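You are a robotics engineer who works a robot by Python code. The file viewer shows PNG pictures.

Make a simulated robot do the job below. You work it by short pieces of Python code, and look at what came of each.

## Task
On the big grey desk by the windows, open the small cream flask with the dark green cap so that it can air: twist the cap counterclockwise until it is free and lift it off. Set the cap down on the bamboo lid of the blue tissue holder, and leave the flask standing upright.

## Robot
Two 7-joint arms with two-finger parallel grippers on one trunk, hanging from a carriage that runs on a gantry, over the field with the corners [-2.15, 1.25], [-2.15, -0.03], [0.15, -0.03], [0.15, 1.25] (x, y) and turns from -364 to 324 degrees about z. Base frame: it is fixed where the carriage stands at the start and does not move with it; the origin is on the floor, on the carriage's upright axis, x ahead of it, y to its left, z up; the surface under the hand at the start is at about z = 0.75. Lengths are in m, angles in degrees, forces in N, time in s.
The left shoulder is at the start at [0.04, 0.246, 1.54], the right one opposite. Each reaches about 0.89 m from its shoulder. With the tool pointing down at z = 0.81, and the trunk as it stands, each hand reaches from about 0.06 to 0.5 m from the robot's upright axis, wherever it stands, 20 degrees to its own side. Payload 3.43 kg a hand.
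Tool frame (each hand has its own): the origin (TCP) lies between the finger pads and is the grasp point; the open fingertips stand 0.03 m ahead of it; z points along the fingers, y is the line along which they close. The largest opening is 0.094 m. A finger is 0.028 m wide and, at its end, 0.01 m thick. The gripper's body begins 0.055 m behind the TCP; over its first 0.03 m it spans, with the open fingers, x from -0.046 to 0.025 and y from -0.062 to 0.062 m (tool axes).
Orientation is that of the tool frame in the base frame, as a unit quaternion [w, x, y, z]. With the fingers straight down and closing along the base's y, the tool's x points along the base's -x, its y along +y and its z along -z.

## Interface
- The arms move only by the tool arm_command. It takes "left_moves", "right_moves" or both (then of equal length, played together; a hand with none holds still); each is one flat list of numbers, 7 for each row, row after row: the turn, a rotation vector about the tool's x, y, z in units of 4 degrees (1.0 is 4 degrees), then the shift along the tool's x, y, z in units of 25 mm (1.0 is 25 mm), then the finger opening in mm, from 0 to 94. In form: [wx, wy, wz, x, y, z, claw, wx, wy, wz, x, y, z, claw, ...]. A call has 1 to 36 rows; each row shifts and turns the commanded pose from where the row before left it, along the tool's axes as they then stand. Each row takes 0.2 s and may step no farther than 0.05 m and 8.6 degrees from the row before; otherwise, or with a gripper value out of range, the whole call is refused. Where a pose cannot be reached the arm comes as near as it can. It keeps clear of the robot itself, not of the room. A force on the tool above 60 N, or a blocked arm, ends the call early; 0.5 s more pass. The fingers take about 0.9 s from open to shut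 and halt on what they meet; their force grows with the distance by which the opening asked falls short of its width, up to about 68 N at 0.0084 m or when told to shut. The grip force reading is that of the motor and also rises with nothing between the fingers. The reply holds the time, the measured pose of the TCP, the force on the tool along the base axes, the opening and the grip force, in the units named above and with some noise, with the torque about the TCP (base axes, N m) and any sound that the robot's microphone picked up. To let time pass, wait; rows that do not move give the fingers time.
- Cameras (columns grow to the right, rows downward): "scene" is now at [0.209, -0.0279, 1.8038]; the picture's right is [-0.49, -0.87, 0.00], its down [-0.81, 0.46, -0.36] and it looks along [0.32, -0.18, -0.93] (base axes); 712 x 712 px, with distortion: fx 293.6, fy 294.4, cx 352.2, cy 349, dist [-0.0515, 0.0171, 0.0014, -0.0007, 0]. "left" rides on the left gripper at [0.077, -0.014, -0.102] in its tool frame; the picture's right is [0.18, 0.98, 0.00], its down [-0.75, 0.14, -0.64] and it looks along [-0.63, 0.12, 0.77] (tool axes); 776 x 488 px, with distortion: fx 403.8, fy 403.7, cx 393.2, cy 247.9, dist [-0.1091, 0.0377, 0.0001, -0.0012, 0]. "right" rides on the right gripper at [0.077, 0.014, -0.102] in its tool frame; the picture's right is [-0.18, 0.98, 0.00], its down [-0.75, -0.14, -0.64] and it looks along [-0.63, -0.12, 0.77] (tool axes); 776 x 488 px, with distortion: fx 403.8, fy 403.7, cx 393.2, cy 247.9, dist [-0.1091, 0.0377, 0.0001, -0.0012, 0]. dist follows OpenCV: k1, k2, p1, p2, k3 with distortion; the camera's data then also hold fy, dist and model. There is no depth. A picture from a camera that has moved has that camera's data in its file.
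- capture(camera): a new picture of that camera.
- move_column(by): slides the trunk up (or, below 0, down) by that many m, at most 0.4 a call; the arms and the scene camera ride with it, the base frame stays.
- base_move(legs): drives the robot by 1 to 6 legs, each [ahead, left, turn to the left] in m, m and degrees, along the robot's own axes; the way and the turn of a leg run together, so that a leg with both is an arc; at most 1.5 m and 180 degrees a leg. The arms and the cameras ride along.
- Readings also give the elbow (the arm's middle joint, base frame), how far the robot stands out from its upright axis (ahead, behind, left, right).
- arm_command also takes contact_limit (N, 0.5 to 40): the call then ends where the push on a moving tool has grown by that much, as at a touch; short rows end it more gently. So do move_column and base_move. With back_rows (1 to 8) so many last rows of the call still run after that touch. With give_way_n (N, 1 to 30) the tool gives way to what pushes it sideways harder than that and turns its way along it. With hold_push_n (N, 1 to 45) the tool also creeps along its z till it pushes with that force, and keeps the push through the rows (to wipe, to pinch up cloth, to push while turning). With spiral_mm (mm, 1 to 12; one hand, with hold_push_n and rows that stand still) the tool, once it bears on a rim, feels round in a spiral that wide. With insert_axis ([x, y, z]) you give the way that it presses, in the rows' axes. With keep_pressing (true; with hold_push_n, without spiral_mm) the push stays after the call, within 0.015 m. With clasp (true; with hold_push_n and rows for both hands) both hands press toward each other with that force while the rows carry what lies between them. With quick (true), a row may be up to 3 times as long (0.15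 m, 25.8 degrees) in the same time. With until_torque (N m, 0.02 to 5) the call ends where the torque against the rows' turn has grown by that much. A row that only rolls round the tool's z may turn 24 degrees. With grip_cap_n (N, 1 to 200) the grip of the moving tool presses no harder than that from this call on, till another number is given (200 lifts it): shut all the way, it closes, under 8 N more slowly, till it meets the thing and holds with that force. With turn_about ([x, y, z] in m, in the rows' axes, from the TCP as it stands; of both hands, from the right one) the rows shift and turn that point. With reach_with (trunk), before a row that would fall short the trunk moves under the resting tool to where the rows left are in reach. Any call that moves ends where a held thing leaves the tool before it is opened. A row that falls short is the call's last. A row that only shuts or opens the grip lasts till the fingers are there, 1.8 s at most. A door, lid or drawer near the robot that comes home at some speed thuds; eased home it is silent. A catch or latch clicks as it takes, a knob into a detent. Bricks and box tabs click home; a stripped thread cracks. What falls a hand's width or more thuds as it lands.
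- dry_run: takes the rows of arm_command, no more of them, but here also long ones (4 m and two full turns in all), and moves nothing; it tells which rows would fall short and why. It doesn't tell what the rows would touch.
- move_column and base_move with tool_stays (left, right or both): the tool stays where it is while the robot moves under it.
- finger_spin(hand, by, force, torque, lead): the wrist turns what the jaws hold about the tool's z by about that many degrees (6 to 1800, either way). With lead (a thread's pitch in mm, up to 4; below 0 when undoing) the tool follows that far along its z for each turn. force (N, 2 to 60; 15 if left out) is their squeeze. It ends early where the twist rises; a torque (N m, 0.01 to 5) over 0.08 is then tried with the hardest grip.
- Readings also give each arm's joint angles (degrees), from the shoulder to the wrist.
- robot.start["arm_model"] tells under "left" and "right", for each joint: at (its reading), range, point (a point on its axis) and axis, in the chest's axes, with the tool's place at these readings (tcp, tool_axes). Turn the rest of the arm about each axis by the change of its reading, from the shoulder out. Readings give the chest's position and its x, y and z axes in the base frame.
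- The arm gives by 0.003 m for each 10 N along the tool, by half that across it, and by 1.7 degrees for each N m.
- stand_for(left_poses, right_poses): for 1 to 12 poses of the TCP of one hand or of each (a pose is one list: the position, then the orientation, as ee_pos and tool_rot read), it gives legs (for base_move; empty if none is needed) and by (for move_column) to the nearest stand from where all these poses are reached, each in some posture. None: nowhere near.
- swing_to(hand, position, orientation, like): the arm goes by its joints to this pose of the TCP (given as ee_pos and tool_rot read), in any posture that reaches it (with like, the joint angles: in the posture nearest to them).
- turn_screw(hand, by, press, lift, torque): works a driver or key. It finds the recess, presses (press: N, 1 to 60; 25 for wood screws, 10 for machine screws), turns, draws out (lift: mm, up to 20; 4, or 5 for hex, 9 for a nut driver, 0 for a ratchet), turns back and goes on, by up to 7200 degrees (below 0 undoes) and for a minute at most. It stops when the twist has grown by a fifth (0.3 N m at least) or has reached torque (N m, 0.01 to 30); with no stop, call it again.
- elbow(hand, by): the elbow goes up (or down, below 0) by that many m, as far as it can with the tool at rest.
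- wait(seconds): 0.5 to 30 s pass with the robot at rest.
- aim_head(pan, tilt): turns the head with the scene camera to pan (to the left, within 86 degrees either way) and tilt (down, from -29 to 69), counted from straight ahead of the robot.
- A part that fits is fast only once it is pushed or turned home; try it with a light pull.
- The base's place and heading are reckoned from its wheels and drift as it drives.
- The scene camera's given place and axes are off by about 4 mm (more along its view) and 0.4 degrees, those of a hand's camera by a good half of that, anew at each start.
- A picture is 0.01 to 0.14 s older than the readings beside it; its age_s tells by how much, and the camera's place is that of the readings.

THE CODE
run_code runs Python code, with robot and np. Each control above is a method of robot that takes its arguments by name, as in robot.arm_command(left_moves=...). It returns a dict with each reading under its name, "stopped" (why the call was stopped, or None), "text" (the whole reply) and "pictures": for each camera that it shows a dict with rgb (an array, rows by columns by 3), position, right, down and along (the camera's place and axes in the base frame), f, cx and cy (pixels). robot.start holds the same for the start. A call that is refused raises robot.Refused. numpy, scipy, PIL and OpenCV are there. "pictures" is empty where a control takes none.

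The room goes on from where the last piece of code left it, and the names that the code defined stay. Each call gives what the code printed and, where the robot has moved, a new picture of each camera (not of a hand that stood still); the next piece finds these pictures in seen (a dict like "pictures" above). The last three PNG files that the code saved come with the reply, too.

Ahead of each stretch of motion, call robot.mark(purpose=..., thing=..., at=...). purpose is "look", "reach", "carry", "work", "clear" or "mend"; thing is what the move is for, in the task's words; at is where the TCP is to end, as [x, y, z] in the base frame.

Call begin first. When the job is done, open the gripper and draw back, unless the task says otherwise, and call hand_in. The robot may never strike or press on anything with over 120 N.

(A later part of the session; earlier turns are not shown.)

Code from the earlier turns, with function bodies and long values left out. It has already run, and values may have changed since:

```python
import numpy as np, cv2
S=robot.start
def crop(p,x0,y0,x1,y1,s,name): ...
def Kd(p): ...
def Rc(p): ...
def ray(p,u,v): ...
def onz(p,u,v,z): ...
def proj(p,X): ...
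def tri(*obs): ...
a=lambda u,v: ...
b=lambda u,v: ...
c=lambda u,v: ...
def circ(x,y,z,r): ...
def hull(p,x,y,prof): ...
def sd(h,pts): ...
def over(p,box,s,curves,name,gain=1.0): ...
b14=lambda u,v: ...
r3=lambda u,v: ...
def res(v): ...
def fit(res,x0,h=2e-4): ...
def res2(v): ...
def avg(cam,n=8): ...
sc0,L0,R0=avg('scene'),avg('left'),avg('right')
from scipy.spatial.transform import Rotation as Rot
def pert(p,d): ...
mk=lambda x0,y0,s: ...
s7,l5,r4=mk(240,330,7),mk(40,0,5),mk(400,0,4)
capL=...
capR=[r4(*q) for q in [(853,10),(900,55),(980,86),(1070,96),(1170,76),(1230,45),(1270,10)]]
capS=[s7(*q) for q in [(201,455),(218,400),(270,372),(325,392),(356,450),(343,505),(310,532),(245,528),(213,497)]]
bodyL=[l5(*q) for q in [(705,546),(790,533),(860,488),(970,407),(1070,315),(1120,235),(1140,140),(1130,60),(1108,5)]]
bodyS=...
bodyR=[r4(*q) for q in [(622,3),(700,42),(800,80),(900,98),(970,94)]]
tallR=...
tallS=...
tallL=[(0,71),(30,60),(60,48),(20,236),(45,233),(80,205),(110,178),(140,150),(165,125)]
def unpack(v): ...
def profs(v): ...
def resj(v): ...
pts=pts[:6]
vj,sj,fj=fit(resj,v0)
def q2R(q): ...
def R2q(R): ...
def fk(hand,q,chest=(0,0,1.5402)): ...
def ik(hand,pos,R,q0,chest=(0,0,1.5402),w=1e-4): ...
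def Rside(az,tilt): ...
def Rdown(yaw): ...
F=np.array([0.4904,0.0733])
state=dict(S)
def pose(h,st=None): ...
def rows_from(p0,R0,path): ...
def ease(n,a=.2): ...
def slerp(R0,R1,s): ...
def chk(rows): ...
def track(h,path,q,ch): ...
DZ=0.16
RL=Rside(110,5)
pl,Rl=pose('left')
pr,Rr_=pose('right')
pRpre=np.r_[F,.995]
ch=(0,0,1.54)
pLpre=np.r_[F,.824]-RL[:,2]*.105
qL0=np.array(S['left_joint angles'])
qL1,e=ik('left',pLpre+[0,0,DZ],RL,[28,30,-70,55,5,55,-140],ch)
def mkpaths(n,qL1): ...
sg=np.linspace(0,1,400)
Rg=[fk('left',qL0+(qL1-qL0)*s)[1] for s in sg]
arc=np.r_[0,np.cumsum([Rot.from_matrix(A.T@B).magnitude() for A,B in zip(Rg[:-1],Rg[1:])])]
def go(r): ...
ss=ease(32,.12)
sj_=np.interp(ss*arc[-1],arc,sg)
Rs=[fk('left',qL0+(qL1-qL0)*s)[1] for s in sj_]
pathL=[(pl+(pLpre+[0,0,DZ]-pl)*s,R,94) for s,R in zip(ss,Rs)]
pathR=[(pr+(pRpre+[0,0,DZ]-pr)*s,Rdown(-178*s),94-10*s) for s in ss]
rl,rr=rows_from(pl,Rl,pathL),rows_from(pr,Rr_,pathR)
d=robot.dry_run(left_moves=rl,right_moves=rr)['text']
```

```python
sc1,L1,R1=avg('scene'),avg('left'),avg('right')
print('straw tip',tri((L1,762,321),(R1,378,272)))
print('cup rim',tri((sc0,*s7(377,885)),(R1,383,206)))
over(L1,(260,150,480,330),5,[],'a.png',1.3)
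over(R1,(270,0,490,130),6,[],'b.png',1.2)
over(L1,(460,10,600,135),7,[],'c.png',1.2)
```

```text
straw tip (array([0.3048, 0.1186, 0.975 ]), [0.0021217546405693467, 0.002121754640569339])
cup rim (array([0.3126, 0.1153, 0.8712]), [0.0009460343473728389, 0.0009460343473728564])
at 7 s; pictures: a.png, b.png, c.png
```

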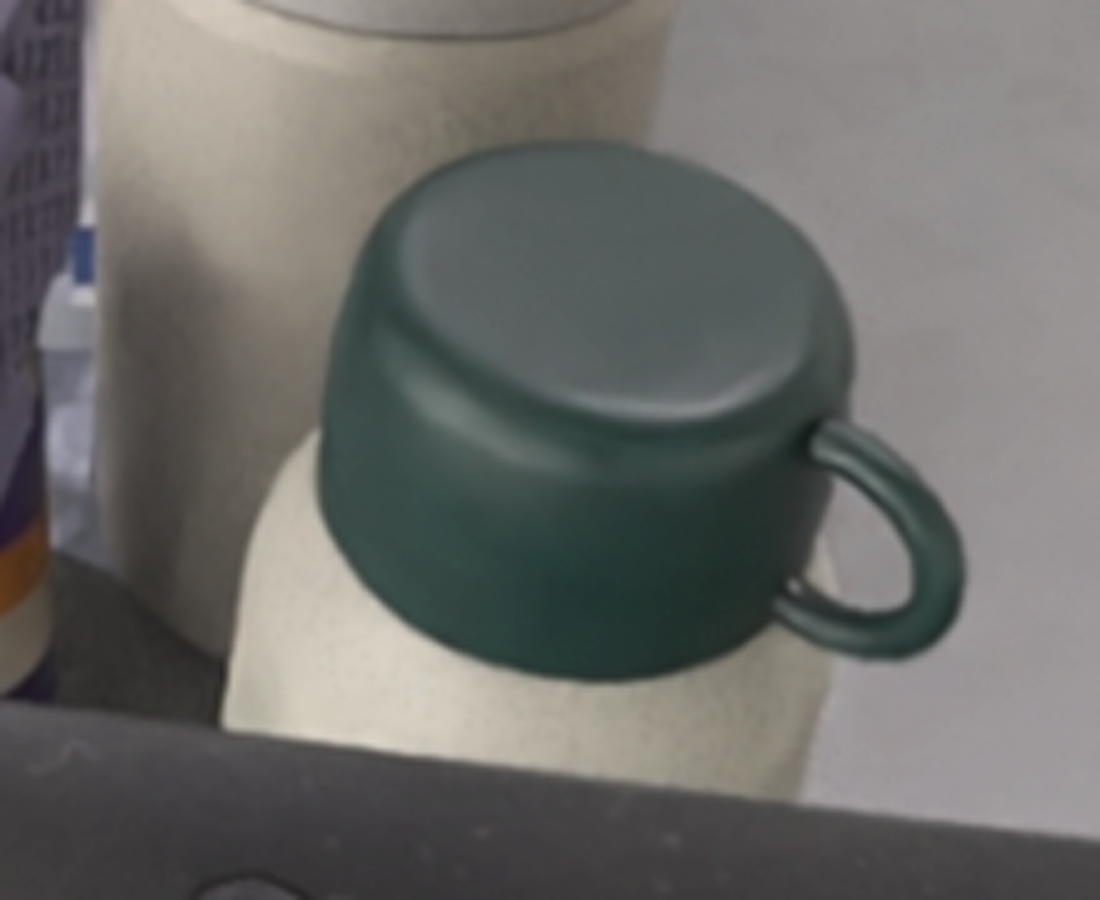

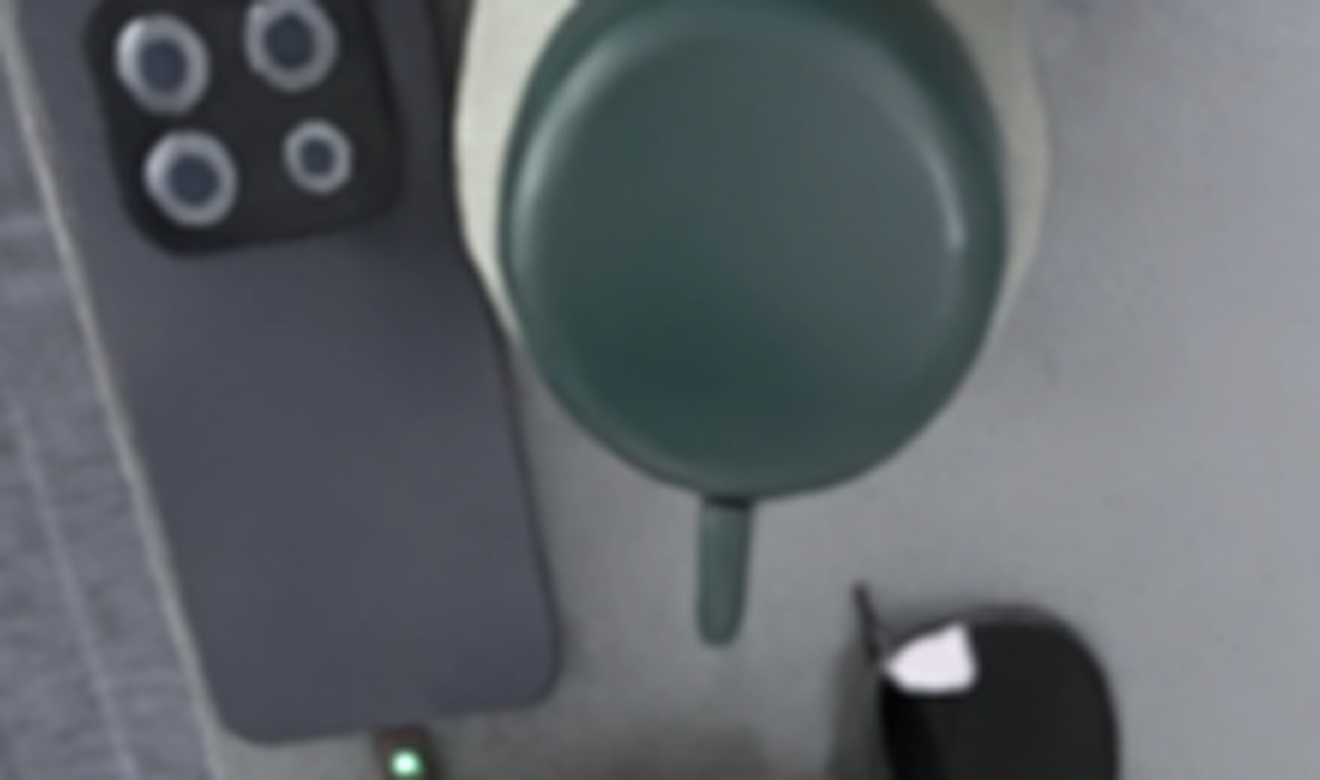

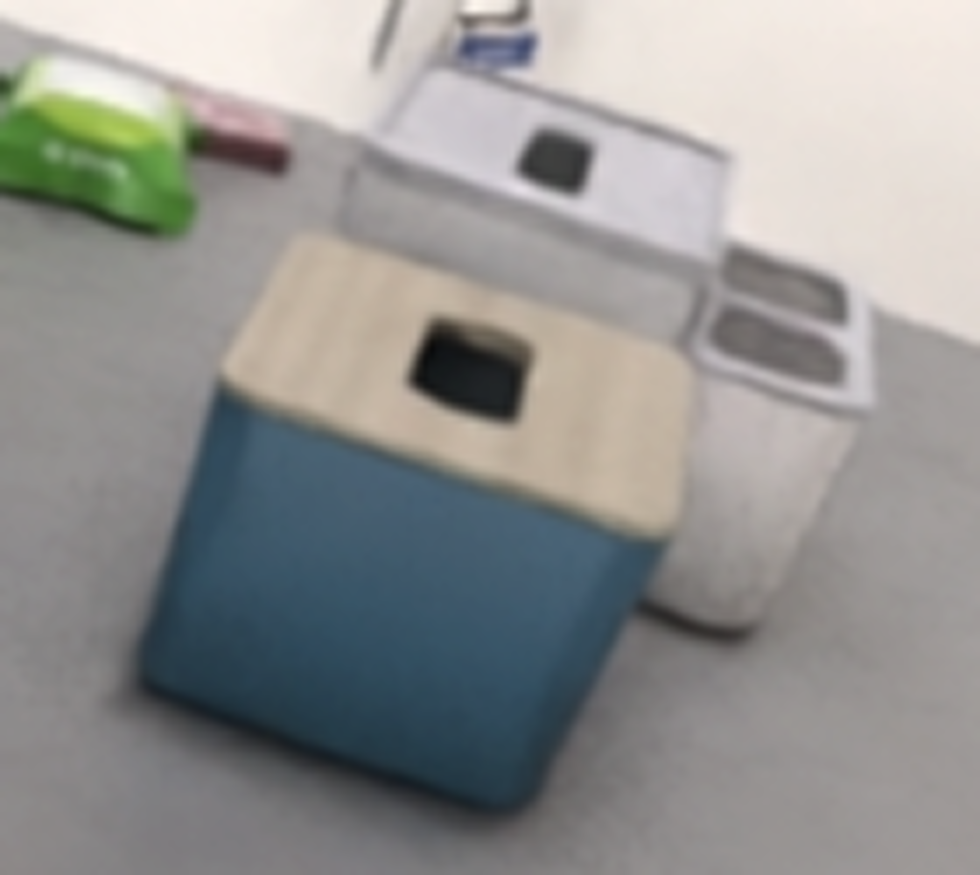

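```python
la,rb=mk(260,150,5),mk(270,0,6)
capL1=[la(*q) for q in [(560,141),(470,153),(400,192),(360,255),(332,340),(317,460),(330,530),(390,612),(480,662),(590,683),(690,668),(760,628),(828,500),(850,400),(853,340),(825,270),(760,198),(660,153)]]
bodyL1=[la(*q) for q in [(310,435),(272,480),(245,560),(232,640),(222,715),(833,560),(828,700),(803,795)]]
capR1=[rb(*q) for q in [(575,5),(530,70),(505,160),(498,240),(520,335),(580,430),(660,483),(790,497),(890,455),(965,370),(1003,260),(1003,160),(975,60),(935,3)]]
bodyR1=[rb(*q) for q in [(472,5),(458,80),(453,150),(463,230),(490,295),(512,335),(1018,10),(1040,80),(1049,150),(1040,230),(1015,295)]]
lens1=[rb(162,65),rb(291,41),rb(190,178),rb(317,157)]
tallL1=[(338,57),(300,63),(286,82),(281,125),(279,200),(399,100),(393,155),(380,68)]
def unpack(v):
    return pert(sc0,v[0:6]),pert(L0,v[6:12]),pert(R0,v[12:18]),pert(L1,v[6:12]),pert(R1,v[12:18]),v[18:32],v[32:37],v[37:].reshape(-1,3)
def profs(v):
    F_,T=v[18:32],v[32:37]
    x,y,zt,zb,rc,zs,rb_,rb2,zd,fil,rct,cf,rs,rn=F_
    ang=np.radians([0,22,45,68,90])
    return dict(cap=(x,y,[(zt-cf+cf*np.sin(t),rct-cf+cf*np.cos(t)) for t in ang]+[(zb,rc)]),
      body=(x,y,[(zb,rn),((zs+zb)/2,rs),(zs,rb_),(zd+fil,rb2),(zd+.3*fil,rb2-.3*fil),(zd,rb2-fil)]),
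      tall=(T[0],T[1],[(T[2],T[4]-.008),(T[2]-.003,T[4]-.002),(T[2]-.008,T[4]),(T[2]-.05,T[3]),(zd+.006,T[3]),(zd,T[3]-.005)]))
def resj(v,parts=False):
    s_,l_,r_,l1,r1,F_,T,X=unpack(v); P=profs(v); out=[]
    for key,obs in dict(cap=(capS,capL,capR,capL1,capR1),body=(bodyS,bodyL,bodyR,bodyL1,bodyR1),tall=(tallS,tallL,tallR,tallL1,[])).items():
        for cam,ob,w in zip((s_,l_,r_,l1,r1),obs,(.8,1,1,1.5,1.5)):
            if len(ob): out.append(sd(hull(cam,*P[key]),ob)*w*(1 if key in('cap','body') else .4))
    for i,(q,x) in enumerate(zip(pts,X)):
        for cam,w in zip((s_,l_,r_,r1),q+((lens1[i] if i<4 else None),)):
            if w is not None: out.append((proj(cam,x)[0]-w)*1.2)
    out.append(v[0:6]/np.array([.003,.003,.005,.005,.005,.005]))
    out.append(v[6:12]/np.array([.002,.002,.003,.003,.003,.003])); out.append(v[12:18]/np.array([.002,.002,.003,.003,.003,.003]))
    zd=F_[8]; out.append([(zd-.75)/.005,(F_[6]-F_[7])/.002,(F_[9]-.008)/.003,(F_[13]-.033)/.003,(F_[12]-.042)/.005]); out.append((X[4:,2]-zd-.001)/.002); out.append((X[:4,2]-zd-.011)/.002)
    return out if parts else np.concatenate(out)
v0=np.r_[vj[:28],.033,.008,.042,.033,vj[28:33],vj[37:]];v0[23]=.845
vk,sk,fk_=fit(resj,v0)
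print('cams',vk[:18].reshape(3,6));
for n_,a_,b_ in zip('x y zt zb rc zs rb rb2 zd fil rct cf rs rn'.split(),vk[18:32],sk[18:32]):print(n_,round(a_,4),round(b_,4))
print('tall',vk[32:37]);
for o_ in resj(vk,True)[:10]:print(np.round(o_,1))
s_,l_,r_,l1,r1,*_=unpack(vk);P=profs(vk)
over(l1,(260,150,480,330),5,[hull(l1,*P[k]) for k in P],'a.png',1.3)
over(r1,(270,0,490,130),6,[hull(r1,*P[k]) for k in P],'b.png',1.2)
over(l_,(40,0,300,160),5,[hull(l_,*P[k]) for k in P],'c.png',1.3)
```

```text
cams [[ 0.0006  0.0021  0.0022 -0.004   0.0024 -0.0019]
 [-0.0038  0.0002 -0.0003 -0.0014 -0.0025  0.0012]
 [ 0.001  -0.0005  0.0044 -0.0032  0.0012 -0.0025]]
x 0.4906 0.0003
y 0.0731 0.0003
zt 0.9213 0.0016
zb 0.88 0.0007
rc 0.0352 0.0002
zs 0.8444 0.0024
rb 0.0454 0.0002
rb2 0.0479 0.0005
zd 0.7512 0.0016
fil 0.0067 0.0021
rct 0.0336 0.0003
cf 0.0137 0.0028
rs 0.0434 0.0004
rn 0.033 0.003
tall [ 0.5647 -0.0179  0.9509  0.0498  0.0448]
[ 1.2  0.6 -0.1 -0.2  0.3 -0.1 -0.1  0.5  0.7]
[-0.6 -0.1  0.2  0.4 -0.   0.2  0.4 -0.4  0.9  0.4 -0.5 -0.   0.6  0.2
  0.5  0.4 -0.8]
[-0.7 -0.4 -1.4 -0.  -0.1 -0.9 -0.4]
[ 0.6 -0.3 -1.2  1.  -0.9  0.7  1.1 -0.3 -0.5 -0.6  0.   0.9 -0.8 -0.1
 -0.1  0.4 -0.   0.2]
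[ 1.1  0.6  0.4 -0.   0.3 -0.3 -0.2  0.2  0.5  0.8  0.4 -0.8 -0.9 -0.6]
[-0.6 -0.4 -0.7 -0.7 -0.3 -0.  -0.  -0.1 -0.8 -1.1 -0.6 -1.7]
[ 0.3 -0.8  0.3 -1.  -0.1  0.4 -0.3 -0.5 -0. ]
[1.  0.1 0.3 1.1 0.6]
[ 0.2  0.1 -0.1  0.6 -0.5 -0.6  0.1 -0.3]
[-1.4  0.1 -0.4 -0.5  0.5  0.4  1.7  0.9 -0.5 -0.6  0. ]
at 7 s; pictures: a.png, b.png, c.png
```

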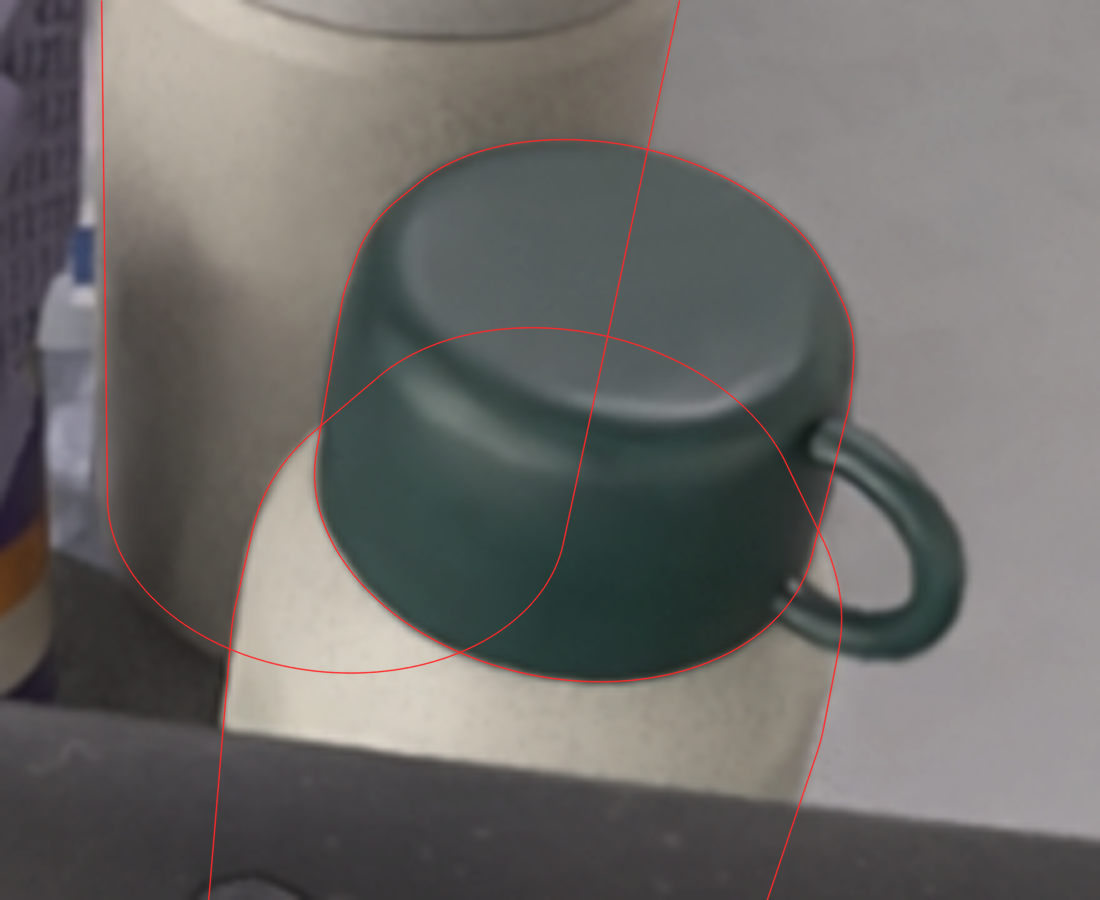

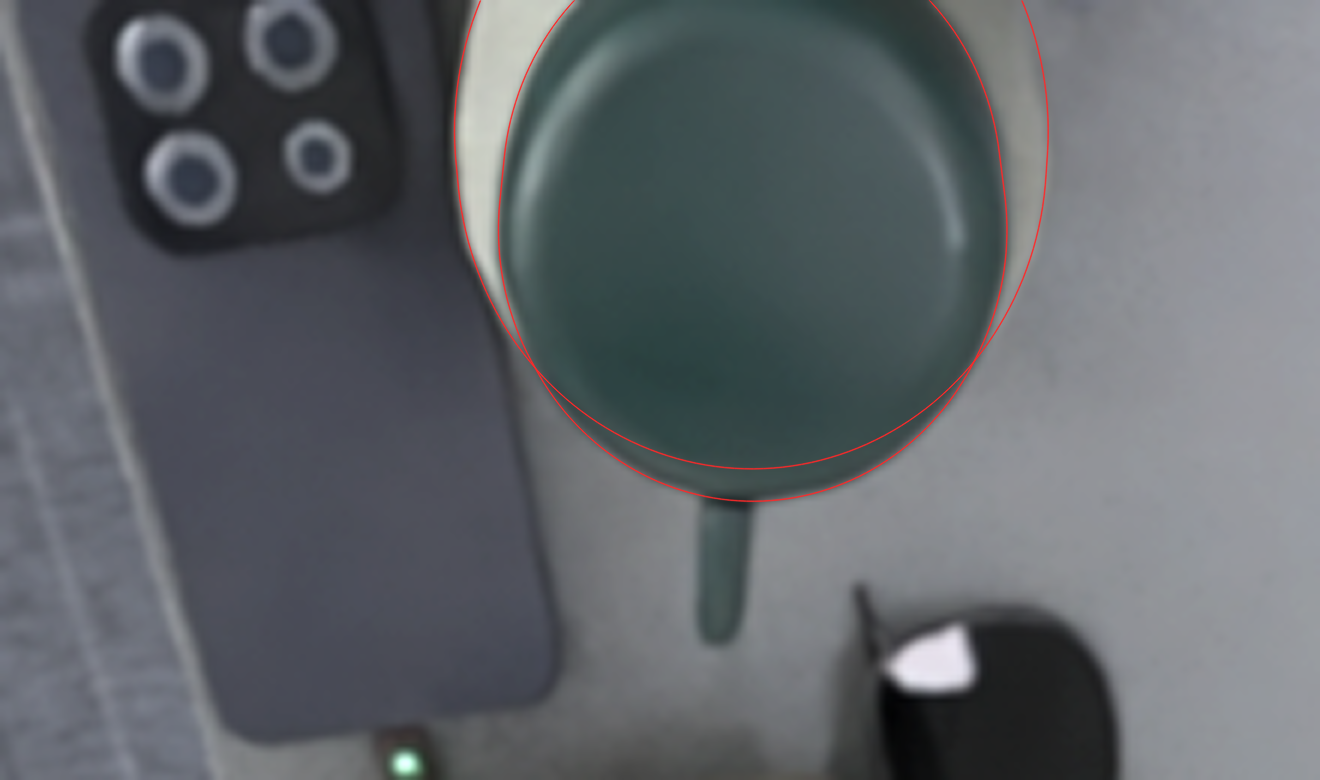

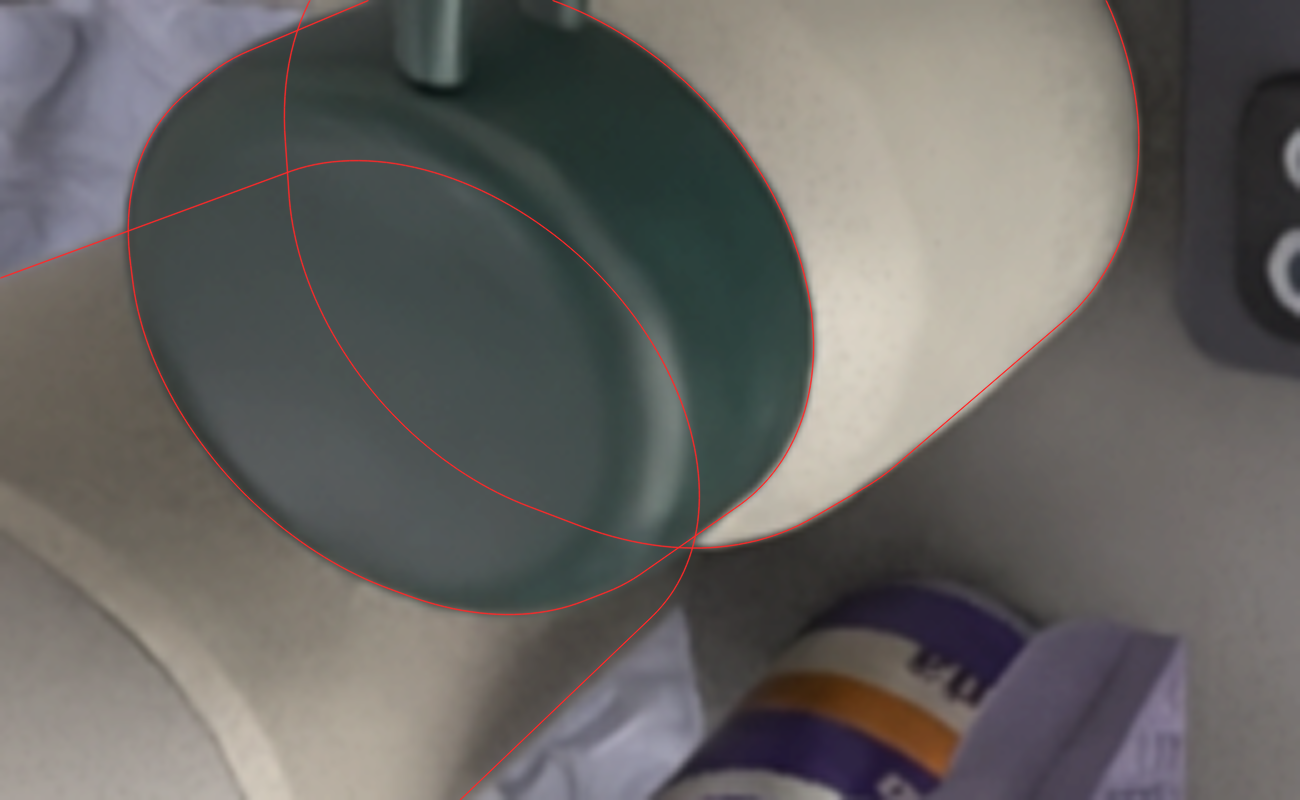

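```python
robot.mark(purpose='reach',thing='small cream flask and its dark green cap',at=[0.457,0.171,0.843])
r=go(robot.move_column(by=-0.15))
sc2,L2,R2=avg('scene'),avg('left'),avg('right')
l2,r2=pert(L2,vk[6:12]),pert(R2,vk[12:18])
over(l2,(200,0,600,300),3,[hull(l2,*P[k]) for k in P],'a.png',1.3)
over(r2,(230,0,560,240),4,[hull(r2,*P[k]) for k in P],'b.png',1.2)
```

```text
t: 9.2
left_ee_pos: [0.4542, 0.1712, 0.8439]
left_tool_rot: [0.387, 0.604, -0.421, 0.555]
left_force: [-0.3, 0.0, 0.2]
left_ft_torque: [0.04, -0.01, -0.01]
left_width: 0.094
left_grip_force: 0.0
left_joint angles: [29.2, 37.4, -87.0, 55.4, 21.8, 55.2, -128.6]
left_elbow: [0.1822, 0.4276, 1.1416]
right_ee_pos: [0.4899, 0.0735, 1.0044]
right_tool_rot: [0.0, 1.0, 0.019, 0.001]
right_force: [0.4, 0.2, -0.8]
right_ft_torque: [-0.02, 0.0, -0.05]
right_width: 0.0851
right_grip_force: 0.0
right_joint angles: [38.3, -14.7, -54.9, 64.4, 70.5, -114.5, 162.0]
right_elbow: [0.2524, -0.1347, 1.1526]
trunk travel left (down, up): [-0.543, 0.238]
robot x, y, heading: [-0.0016, 0.0034, 0.2]
stands out: [0.595, 0.094, 0.493, 0.316]
chest position: [0.0005, 0.0016, 1.3918]
chest axes: [[1.0, 0.0, 0.0], [0.0, 1.0, 0.0], [0.0, 0.0, 1.0]]
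head pan, tilt: [-29.6, 68.8]
at 9 s; pictures: scene, right, left, a.png, b.png
```

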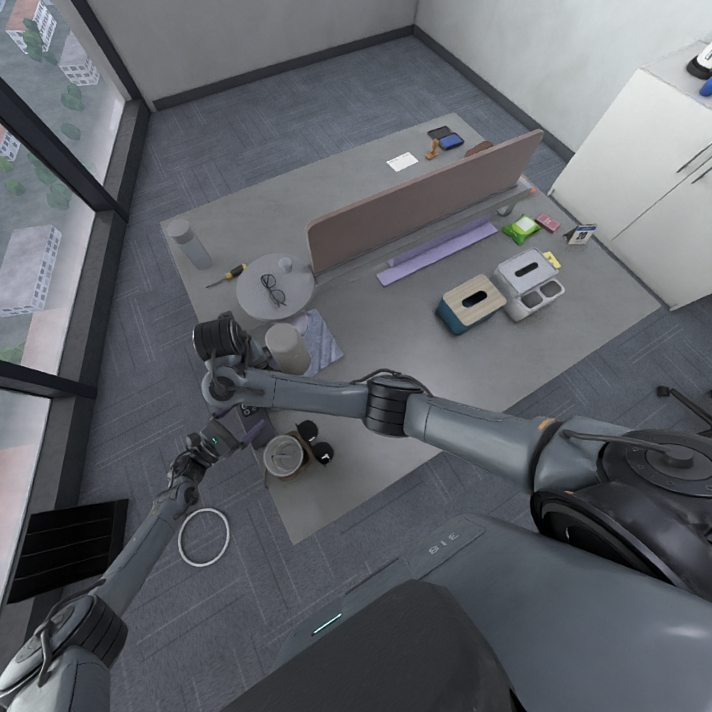

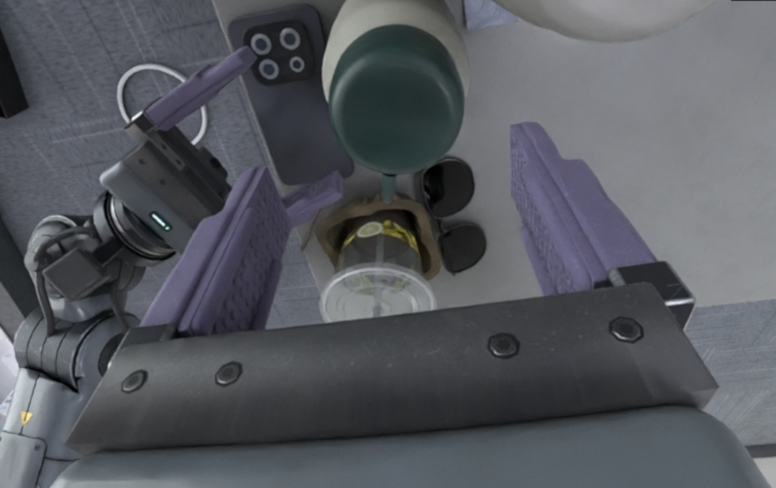

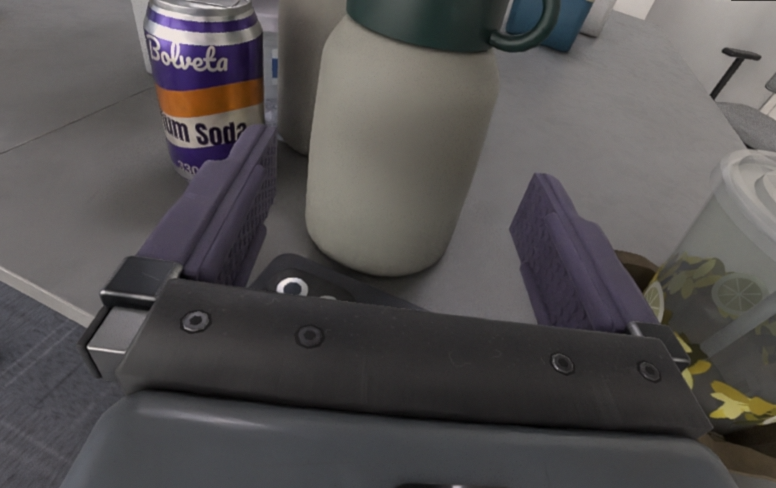

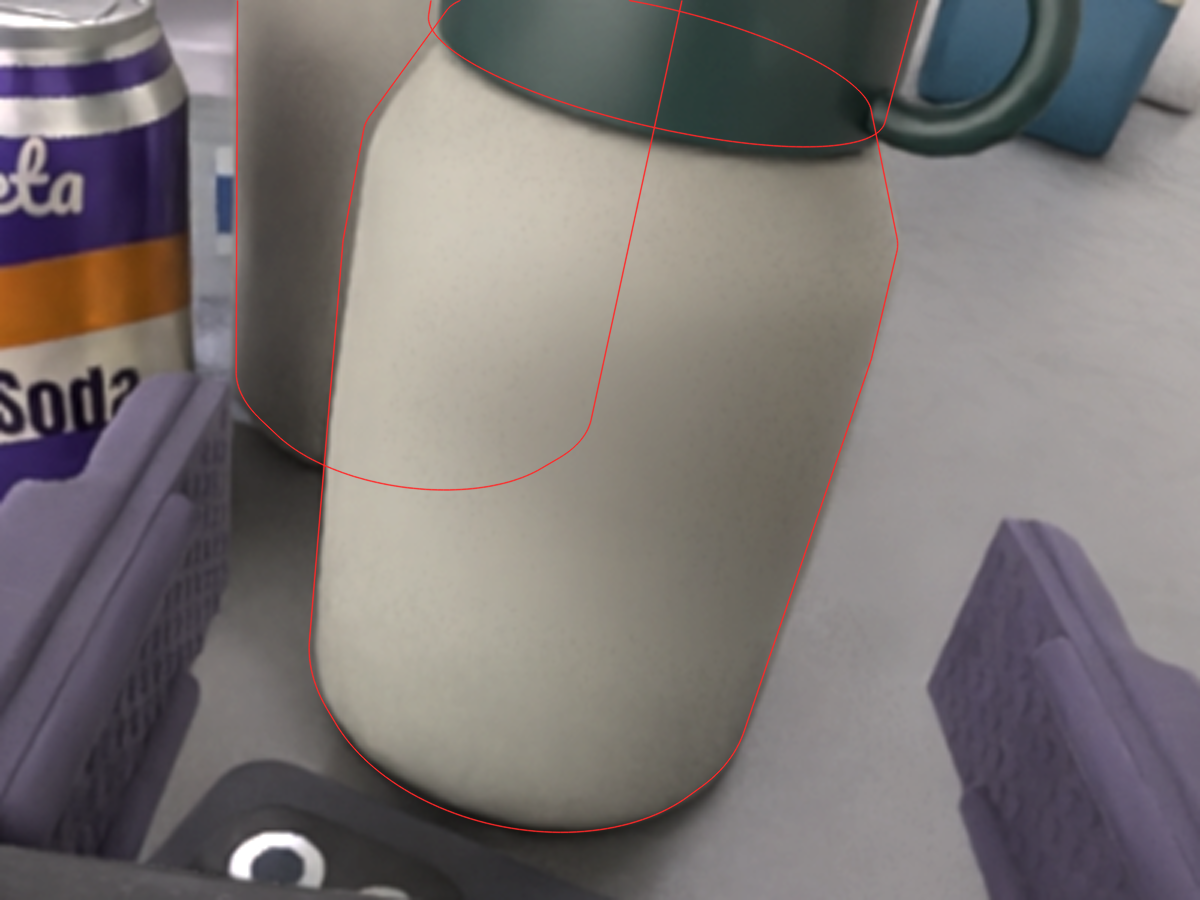

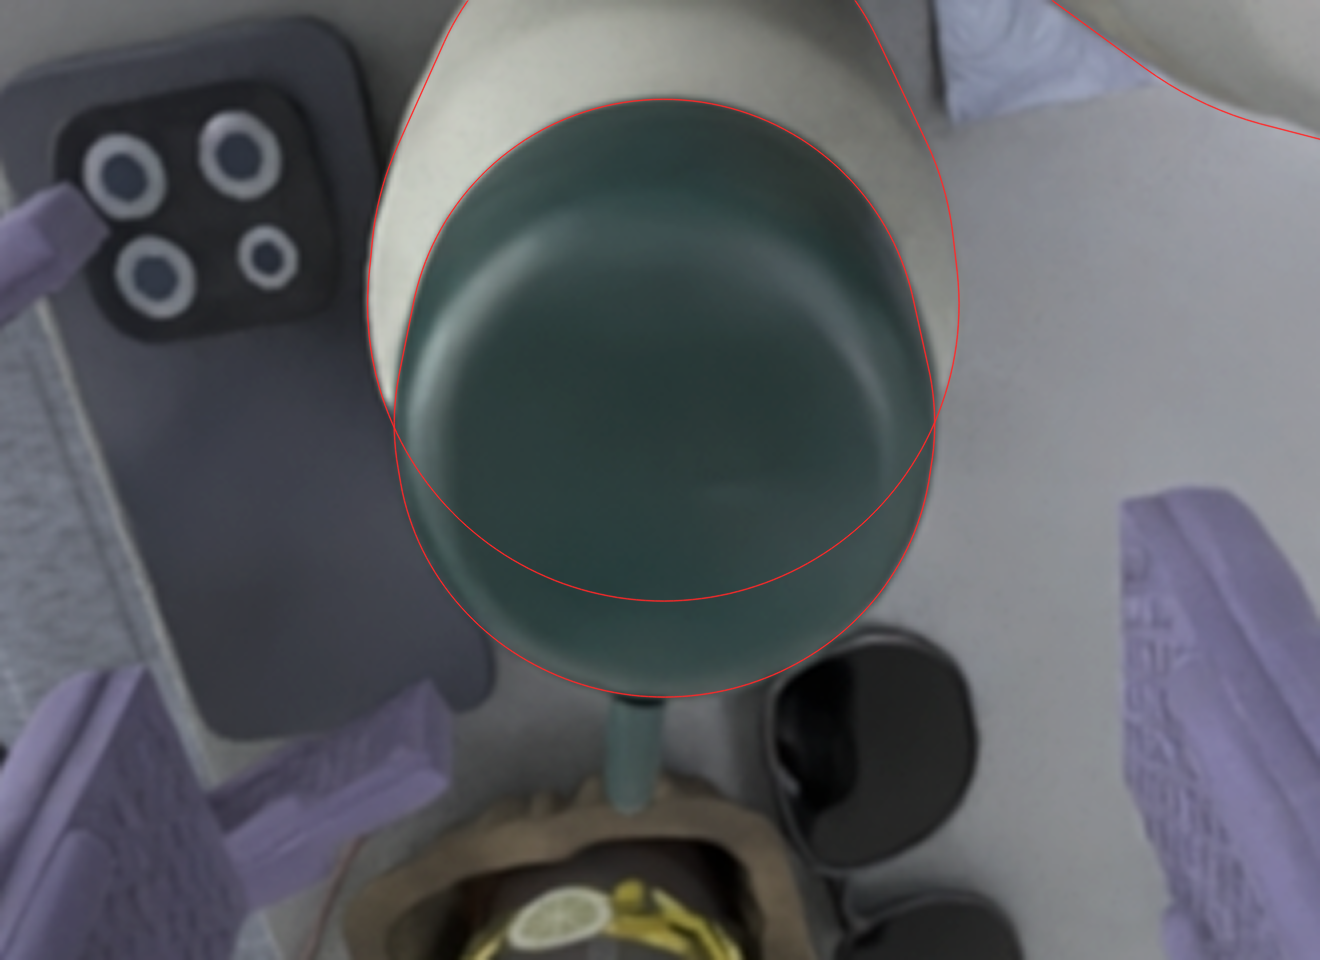

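```python
a3=mk(200,0,3)
from scipy.ndimage import map_coordinates,gaussian_filter
def edge(p,u,v,n,half=4):
    im=p['rgb'].astype(float); t=np.linspace(-half,half,81)
    pr_=np.array([map_coordinates(im[...,k],[v+t*n[1],u+t*n[0]],order=3) for k in range(3)])
    g=np.linalg.norm(np.gradient(pr_,axis=1),axis=0); i=g.argmax(); return u+t[i]*n[0],v+t[i]*n[1],g[i]*10
# tangent planes to the body from the left camera
o=l2['position'];C=np.array([vk[18],vk[19]])
for z in (.78,.80,.82,.83,.84,.85,.86):
    out=[]
    d=C-o[:2];D=np.linalg.norm(d);d/=D;nn=np.array([-d[1],d[0]]);rr_=.046
    angs=[]
    for sg_ in(1,-1):
        X=np.r_[C-d*rr_**2/D+sg_*nn*rr_*np.sqrt(1-rr_**2/D**2),z];uv=proj(l2,X)[0]
        e=edge(l2,*uv,(1,0.15),6);_,rv=ray(l2,e[0],e[1]);angs.append(np.arctan2(rv[:2]@nn,rv[:2]@d));out.append(round(e[2],1))
    print(z,'dia',round(2*D*np.sin((angs[0]-angs[1])/2),4),'lateral',round(D*np.mean(angs),4),out)
pl,Rl=pose('left')
print('flask in left tool',Rl.T@(np.r_[C,pl[2]]-pl))
for nm,cam in(('nominal',L2),('fit',l2)):
  for uv in [a3(228,378),a3(1003,520),a3(928,690),a3(225,595)]:
    o_,rv=ray(cam,*uv);o_=Rl.T@(o_-pl);rv=Rl.T@rv;print(nm,o_+rv*(.03-o_[2])/rv[2])
over(L2,(200,100,600,300),3,[],'a.png',1.6)
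```

```text
0.78 dia 0.0948 lateral -0.0011 [np.float64(109.7), np.float64(25.9)]
0.8 dia 0.0943 lateral -0.0011 [np.float64(168.2), np.float64(29.6)]
0.82 dia 0.0921 lateral -0.0008 [np.float64(123.1), np.float64(26.2)]
0.83 dia 0.0913 lateral -0.0011 [np.float64(97.6), np.float64(21.5)]
0.84 dia 0.0899 lateral -0.0011 [np.float64(93.9), np.float64(26.3)]
0.85 dia 0.0887 lateral -0.0012 [np.float64(77.7), np.float64(19.0)]
0.86 dia 0.0904 lateral 0.0 [np.float64(8.9), np.float64(12.1)]
flask in left tool [ 0.0088 -0.0002  0.1043]
nominal [ 0.0152 -0.0439  0.03  ]
nominal [0.0144 0.0508 0.03  ]
nominal [-0.0126  0.0511  0.03  ]
nominal [-0.0148 -0.0439  0.03  ]
fit [ 0.0142 -0.048   0.03  ]
fit [0.0132 0.0469 0.03  ]
fit [-0.014   0.0472  0.03  ]
fit [-0.016  -0.0482  0.03  ]
at 9 s; pictures: a.png
```

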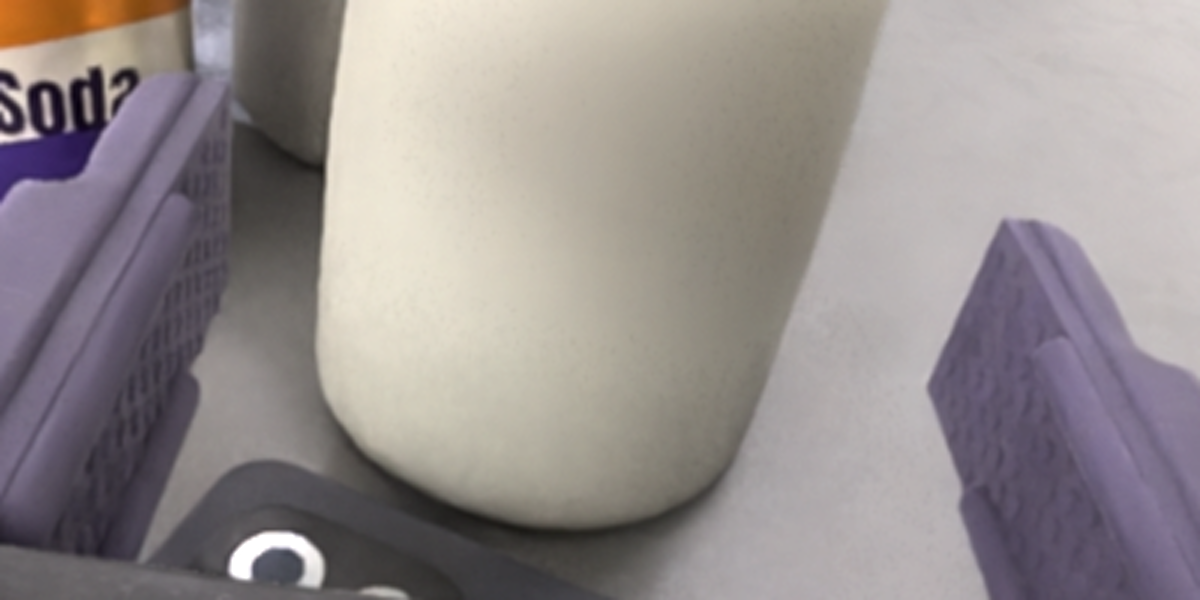

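```python
pr,Rr_=pose('right');b4=mk(230,0,4)
for uv in [b4(148,665),b4(1120,500),b4(1123,775)]:
    o_,rv=ray(r2,*uv);o_=Rr_.T@(o_-pr);rv=Rr_.T@rv;print('right tip',o_+rv*(.03-o_[2])/rv[2])
C=np.array([vk[18],vk[19]])
RL2=Rside(110,2)
CL=C+0.001*RL2[:2,1]
pLg=np.r_[CL,.845]-RL2[:,2]*.014
pLm=pLg-RL2[:,2]*.036
pRg=np.r_[C,.915];pRm=np.r_[C,.958];RR=Rdown(-178)
ss=ease(6,.3)
pathL=[(pl+(pLm-pl)*s,slerp(Rl,RL2,s),94) for s in ss]
pathR=[(pr+(pRm-pr)*s,slerp(Rr_,RR,s),84) for s in ss]
rl,rr=rows_from(pl,Rl,pathL),rows_from(pr,Rr_,pathR)
# test the whole way in and the whole turn
fullL=pathL+[(pLg,RL2,94)]*24
fullR=pathR+[(pRg,RR,84)]+[(pRg,Rdown(-178+20*i),84) for i in range(1,24)]
print(robot.dry_run(left_moves=rows_from(pl,Rl,fullL),right_moves=rows_from(pr,Rr_,fullR))['text'])
robot.mark(purpose='reach',thing='small cream flask and its dark green cap',at=[float(x) for x in pLg])
r=go(robot.arm_command(left_moves=rl,right_moves=rr))
L3,R3=avg('left',4),avg('right',4)
l3,r3_=pert(L3,vk[6:12]),pert(R3,vk[12:18])
over(l3,(200,0,600,300),3,[hull(l3,*P[k]) for k in P],'a.png',1.3)
over(r3_,(230,0,560,300),3,[hull(r3_,*P[k]) for k in P],'b.png',1.2)
```

```text
right tip [ 0.0149 -0.0444  0.03  ]
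right tip [0.0149 0.0419 0.03  ]
right tip [-0.0129  0.0419  0.03  ]
right hand would fall short: row 4, 5, 6, 7, 8, 9, 10, 11, 12, 13, 14, 15, 16, 17, 18, 19, 20, 21, 22, 23, 24, 25, 26, 27, 28, 29, 30 (row 4: the arm would meet the robot's body; short by 0.014 m and 0.0 degrees; another posture of the arm reaches the last pose; with reach_with the robot looks for a place from which the rows are in reach)
t: 10.5
left_ee_pos: [0.4686, 0.1337, 0.8457]
left_tool_rot: [0.396, 0.594, -0.417, 0.563]
left_force: [0.4, 0.6, 0.1]
left_ft_torque: [0.0, 0.01, -0.04]
left_width: 0.094
left_grip_force: 0.1
left_joint angles: [30.0, 32.2, -86.2, 51.7, 21.3, 55.5, -128.6]
left_elbow: [0.1923, 0.401, 1.1283]
right_ee_pos: [0.49, 0.0741, 0.9843]
right_tool_rot: [0.0, 1.0, 0.019, 0.001]
right_force: [0.0, -0.6, 0.5]
right_ft_torque: [-0.01, 0.03, -0.01]
right_width: 0.0851
right_grip_force: 0.0
right_joint angles: [35.7, -16.5, -51.7, 61.8, 70.5, -109.4, 159.7]
right_elbow: [0.2399, -0.1253, 1.1428]
right hand out of reach, approached as far as the arm can: row 4 (row 4: the arm would meet the robot's body; short by 0.011 m and 0.0 degrees)
left joints allow a turn about the tool's z of: [90.0, -360.0]
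right joints allow a turn about the tool's z of: [20.0, -10.0]
trunk travel left (down, up): [-0.543, 0.238]
robot x, y, heading: [-0.0016, 0.0034, 0.2]
stands out: [0.594, 0.094, 0.467, 0.317]
chest position: [0.0005, 0.0017, 1.3918]
chest axes: [[1.0, 0.0, 0.0], [0.0, 1.0, 0.0001], [0.0, -0.0001, 1.0]]
head pan, tilt: [-29.6, 68.8]
at 10 s; pictures: scene, right, left, a.png, b.png
```

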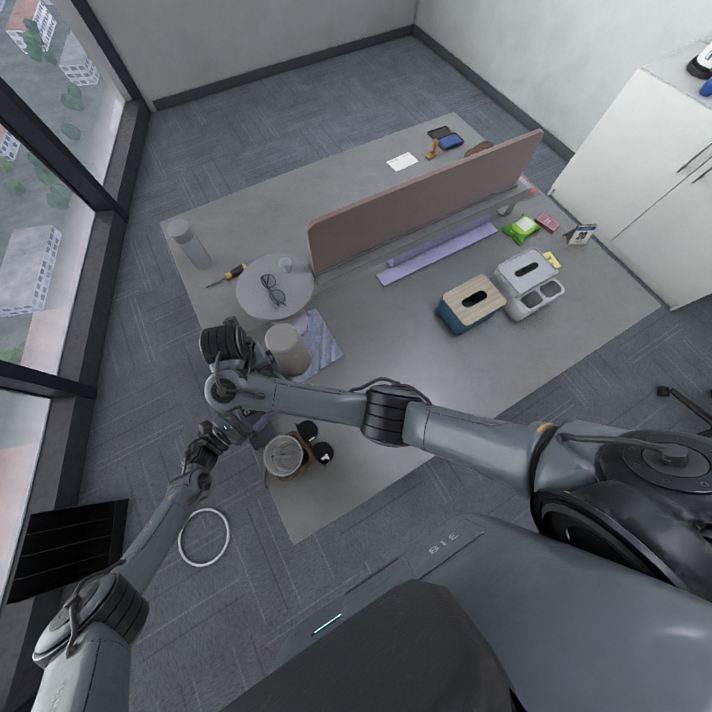

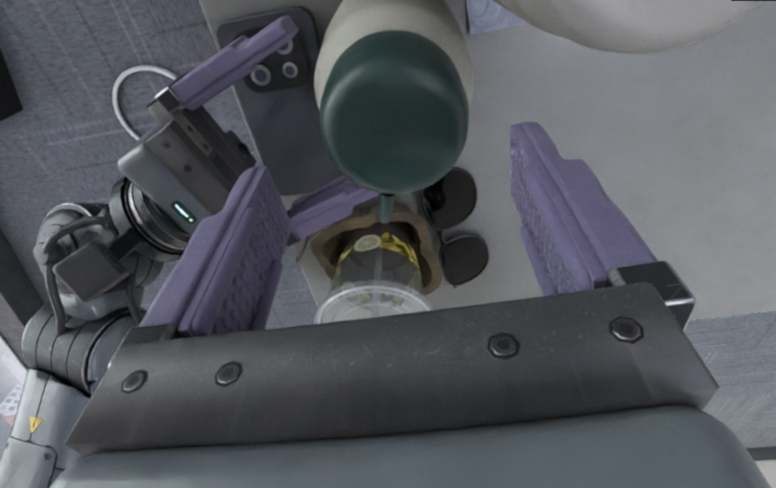

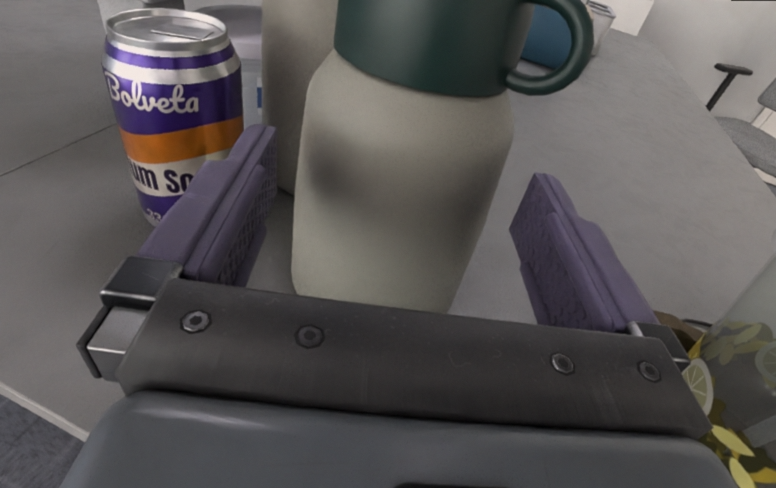

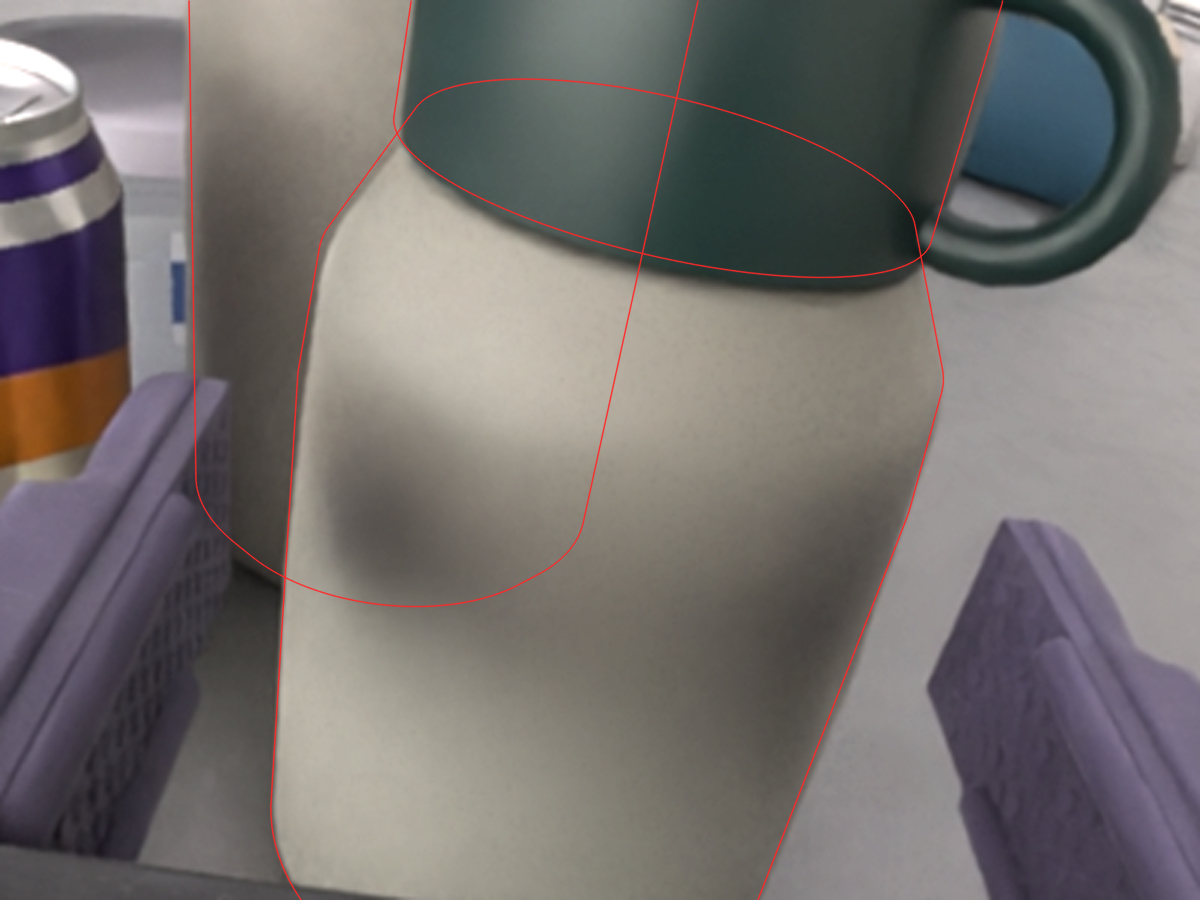

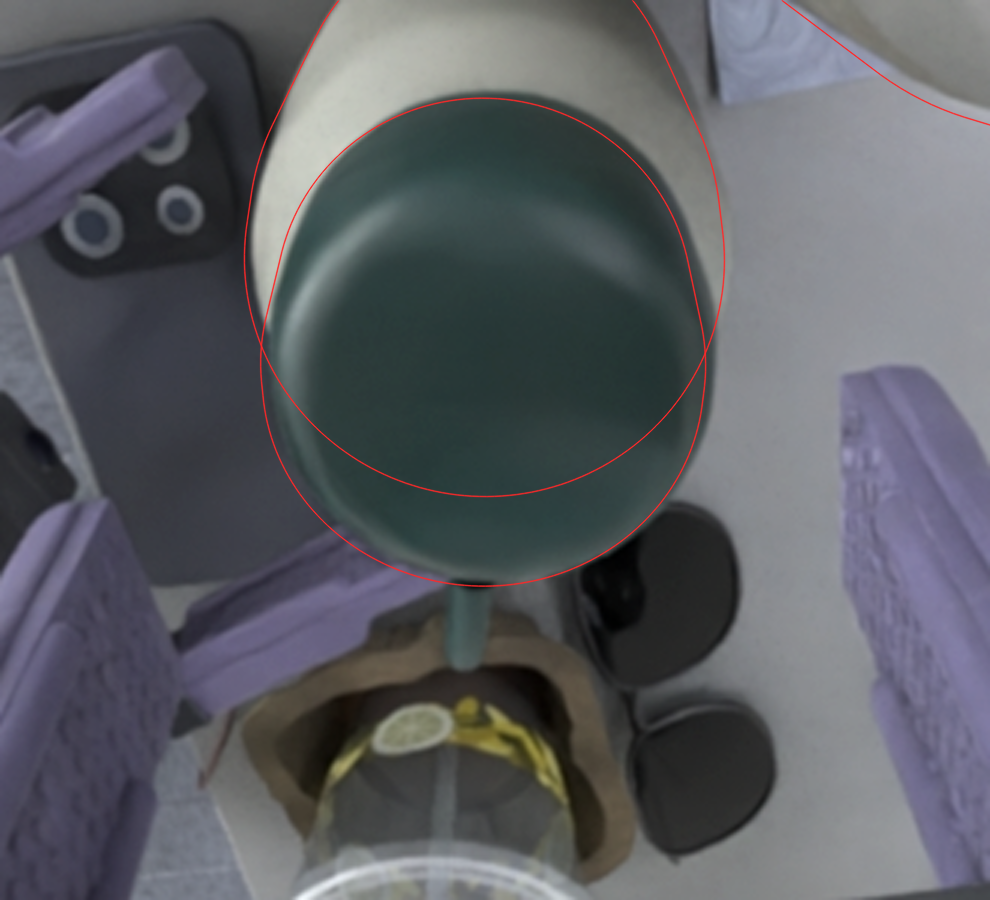

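```python
pl,Rl=pose('left');pr,Rr_=pose('right')
def dry(pL=None,pR=None):
    kw={}
    if pL: kw['left_moves']=rows_from(*pose('left'),pL)
    if pR: kw['right_moves']=rows_from(*pose('right'),pR)
    return robot.dry_run(**kw)['text']
down=[(pr+(pRg-pr)*s,RR,84) for s in np.linspace(.125,1,8)]
print('right only',dry(None,down))
print('left away',dry([(pl-Rl[:,2]*.1,Rl,94)]*9,[(pr,Rr_,84)]+down))
for yaw in(-165,-150,-135,-60,-30):
    print(yaw,dry(None,[(p,Rdown(-178+(yaw+178)*min(1,(i+1)/4)),84) for i,(p,_,_) in enumerate(down)]))
r=robot.stand_for(left_poses=[list(pLg)+R2q(RL2)],right_poses=[list(pRg)+R2q(Rdown(y_)) for y_ in(-178,-90,0,90,180)]);print(r['text'])
```

```text
right only right hand would fall short: row 1, 2, 3, 4, 5, 6, 7, 8 (row 1: the arm would meet the robot's body; short by 0.008 m and 0.0 degrees; another posture of the arm reaches the last pose; with reach_with the robot looks for a place from which the rows are in reach)
left away right hand would fall short: row 2, 3, 4, 5, 6, 7, 8, 9 (row 2: the arm would meet the robot's body; short by 0.009 m and 0.0 degrees; another posture of the arm reaches the last pose; with reach_with the robot looks for a place from which the rows are in reach)
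-165 right hand would fall short: row 1, 2, 3, 4, 5, 6, 7, 8 (row 1: the arm would meet the robot's body; short by 0.008 m and 3.0 degrees; another posture of the arm reaches the last pose; with reach_with the robot looks for a place from which the rows are in reach)
-150 right hand would fall short: row 1, 2, 3, 4, 5, 6, 7, 8 (row 1: the arm would meet the robot's body; short by 0.008 m and 6.0 degrees; another posture of the arm reaches the last pose; with reach_with the robot looks for a place from which the rows are in reach)
-135 right hand would fall short: row 1, 2, 3, 4, 5, 6, 7, 8 (row 1: the arm would meet the robot's body; short by 0.008 m and 10.0 degrees; another posture of the arm reaches the last pose; with reach_with the robot looks for a place from which the rows are in reach)
-60 right hand would fall short: row 1, 2, 3, 4, 5, 6, 7, 8 (row 1: the arm would meet the robot's body; short by 0.008 m and 27.0 degrees; the last pose is in reach with the trunk moved by -0.1 m; with reach_with the robot looks for a place from which the rows are in reach)
-30 right hand would fall short: row 1, 2, 3, 4, 5, 6, 7, 8 (row 1: the arm would meet the robot's body; short by 0.008 m and 34.0 degrees; another posture of the arm reaches the last pose; with reach_with the robot looks for a place from which the rows are in reach)
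legs: []
by: -0.2
at 10 s; pictures: scene
```

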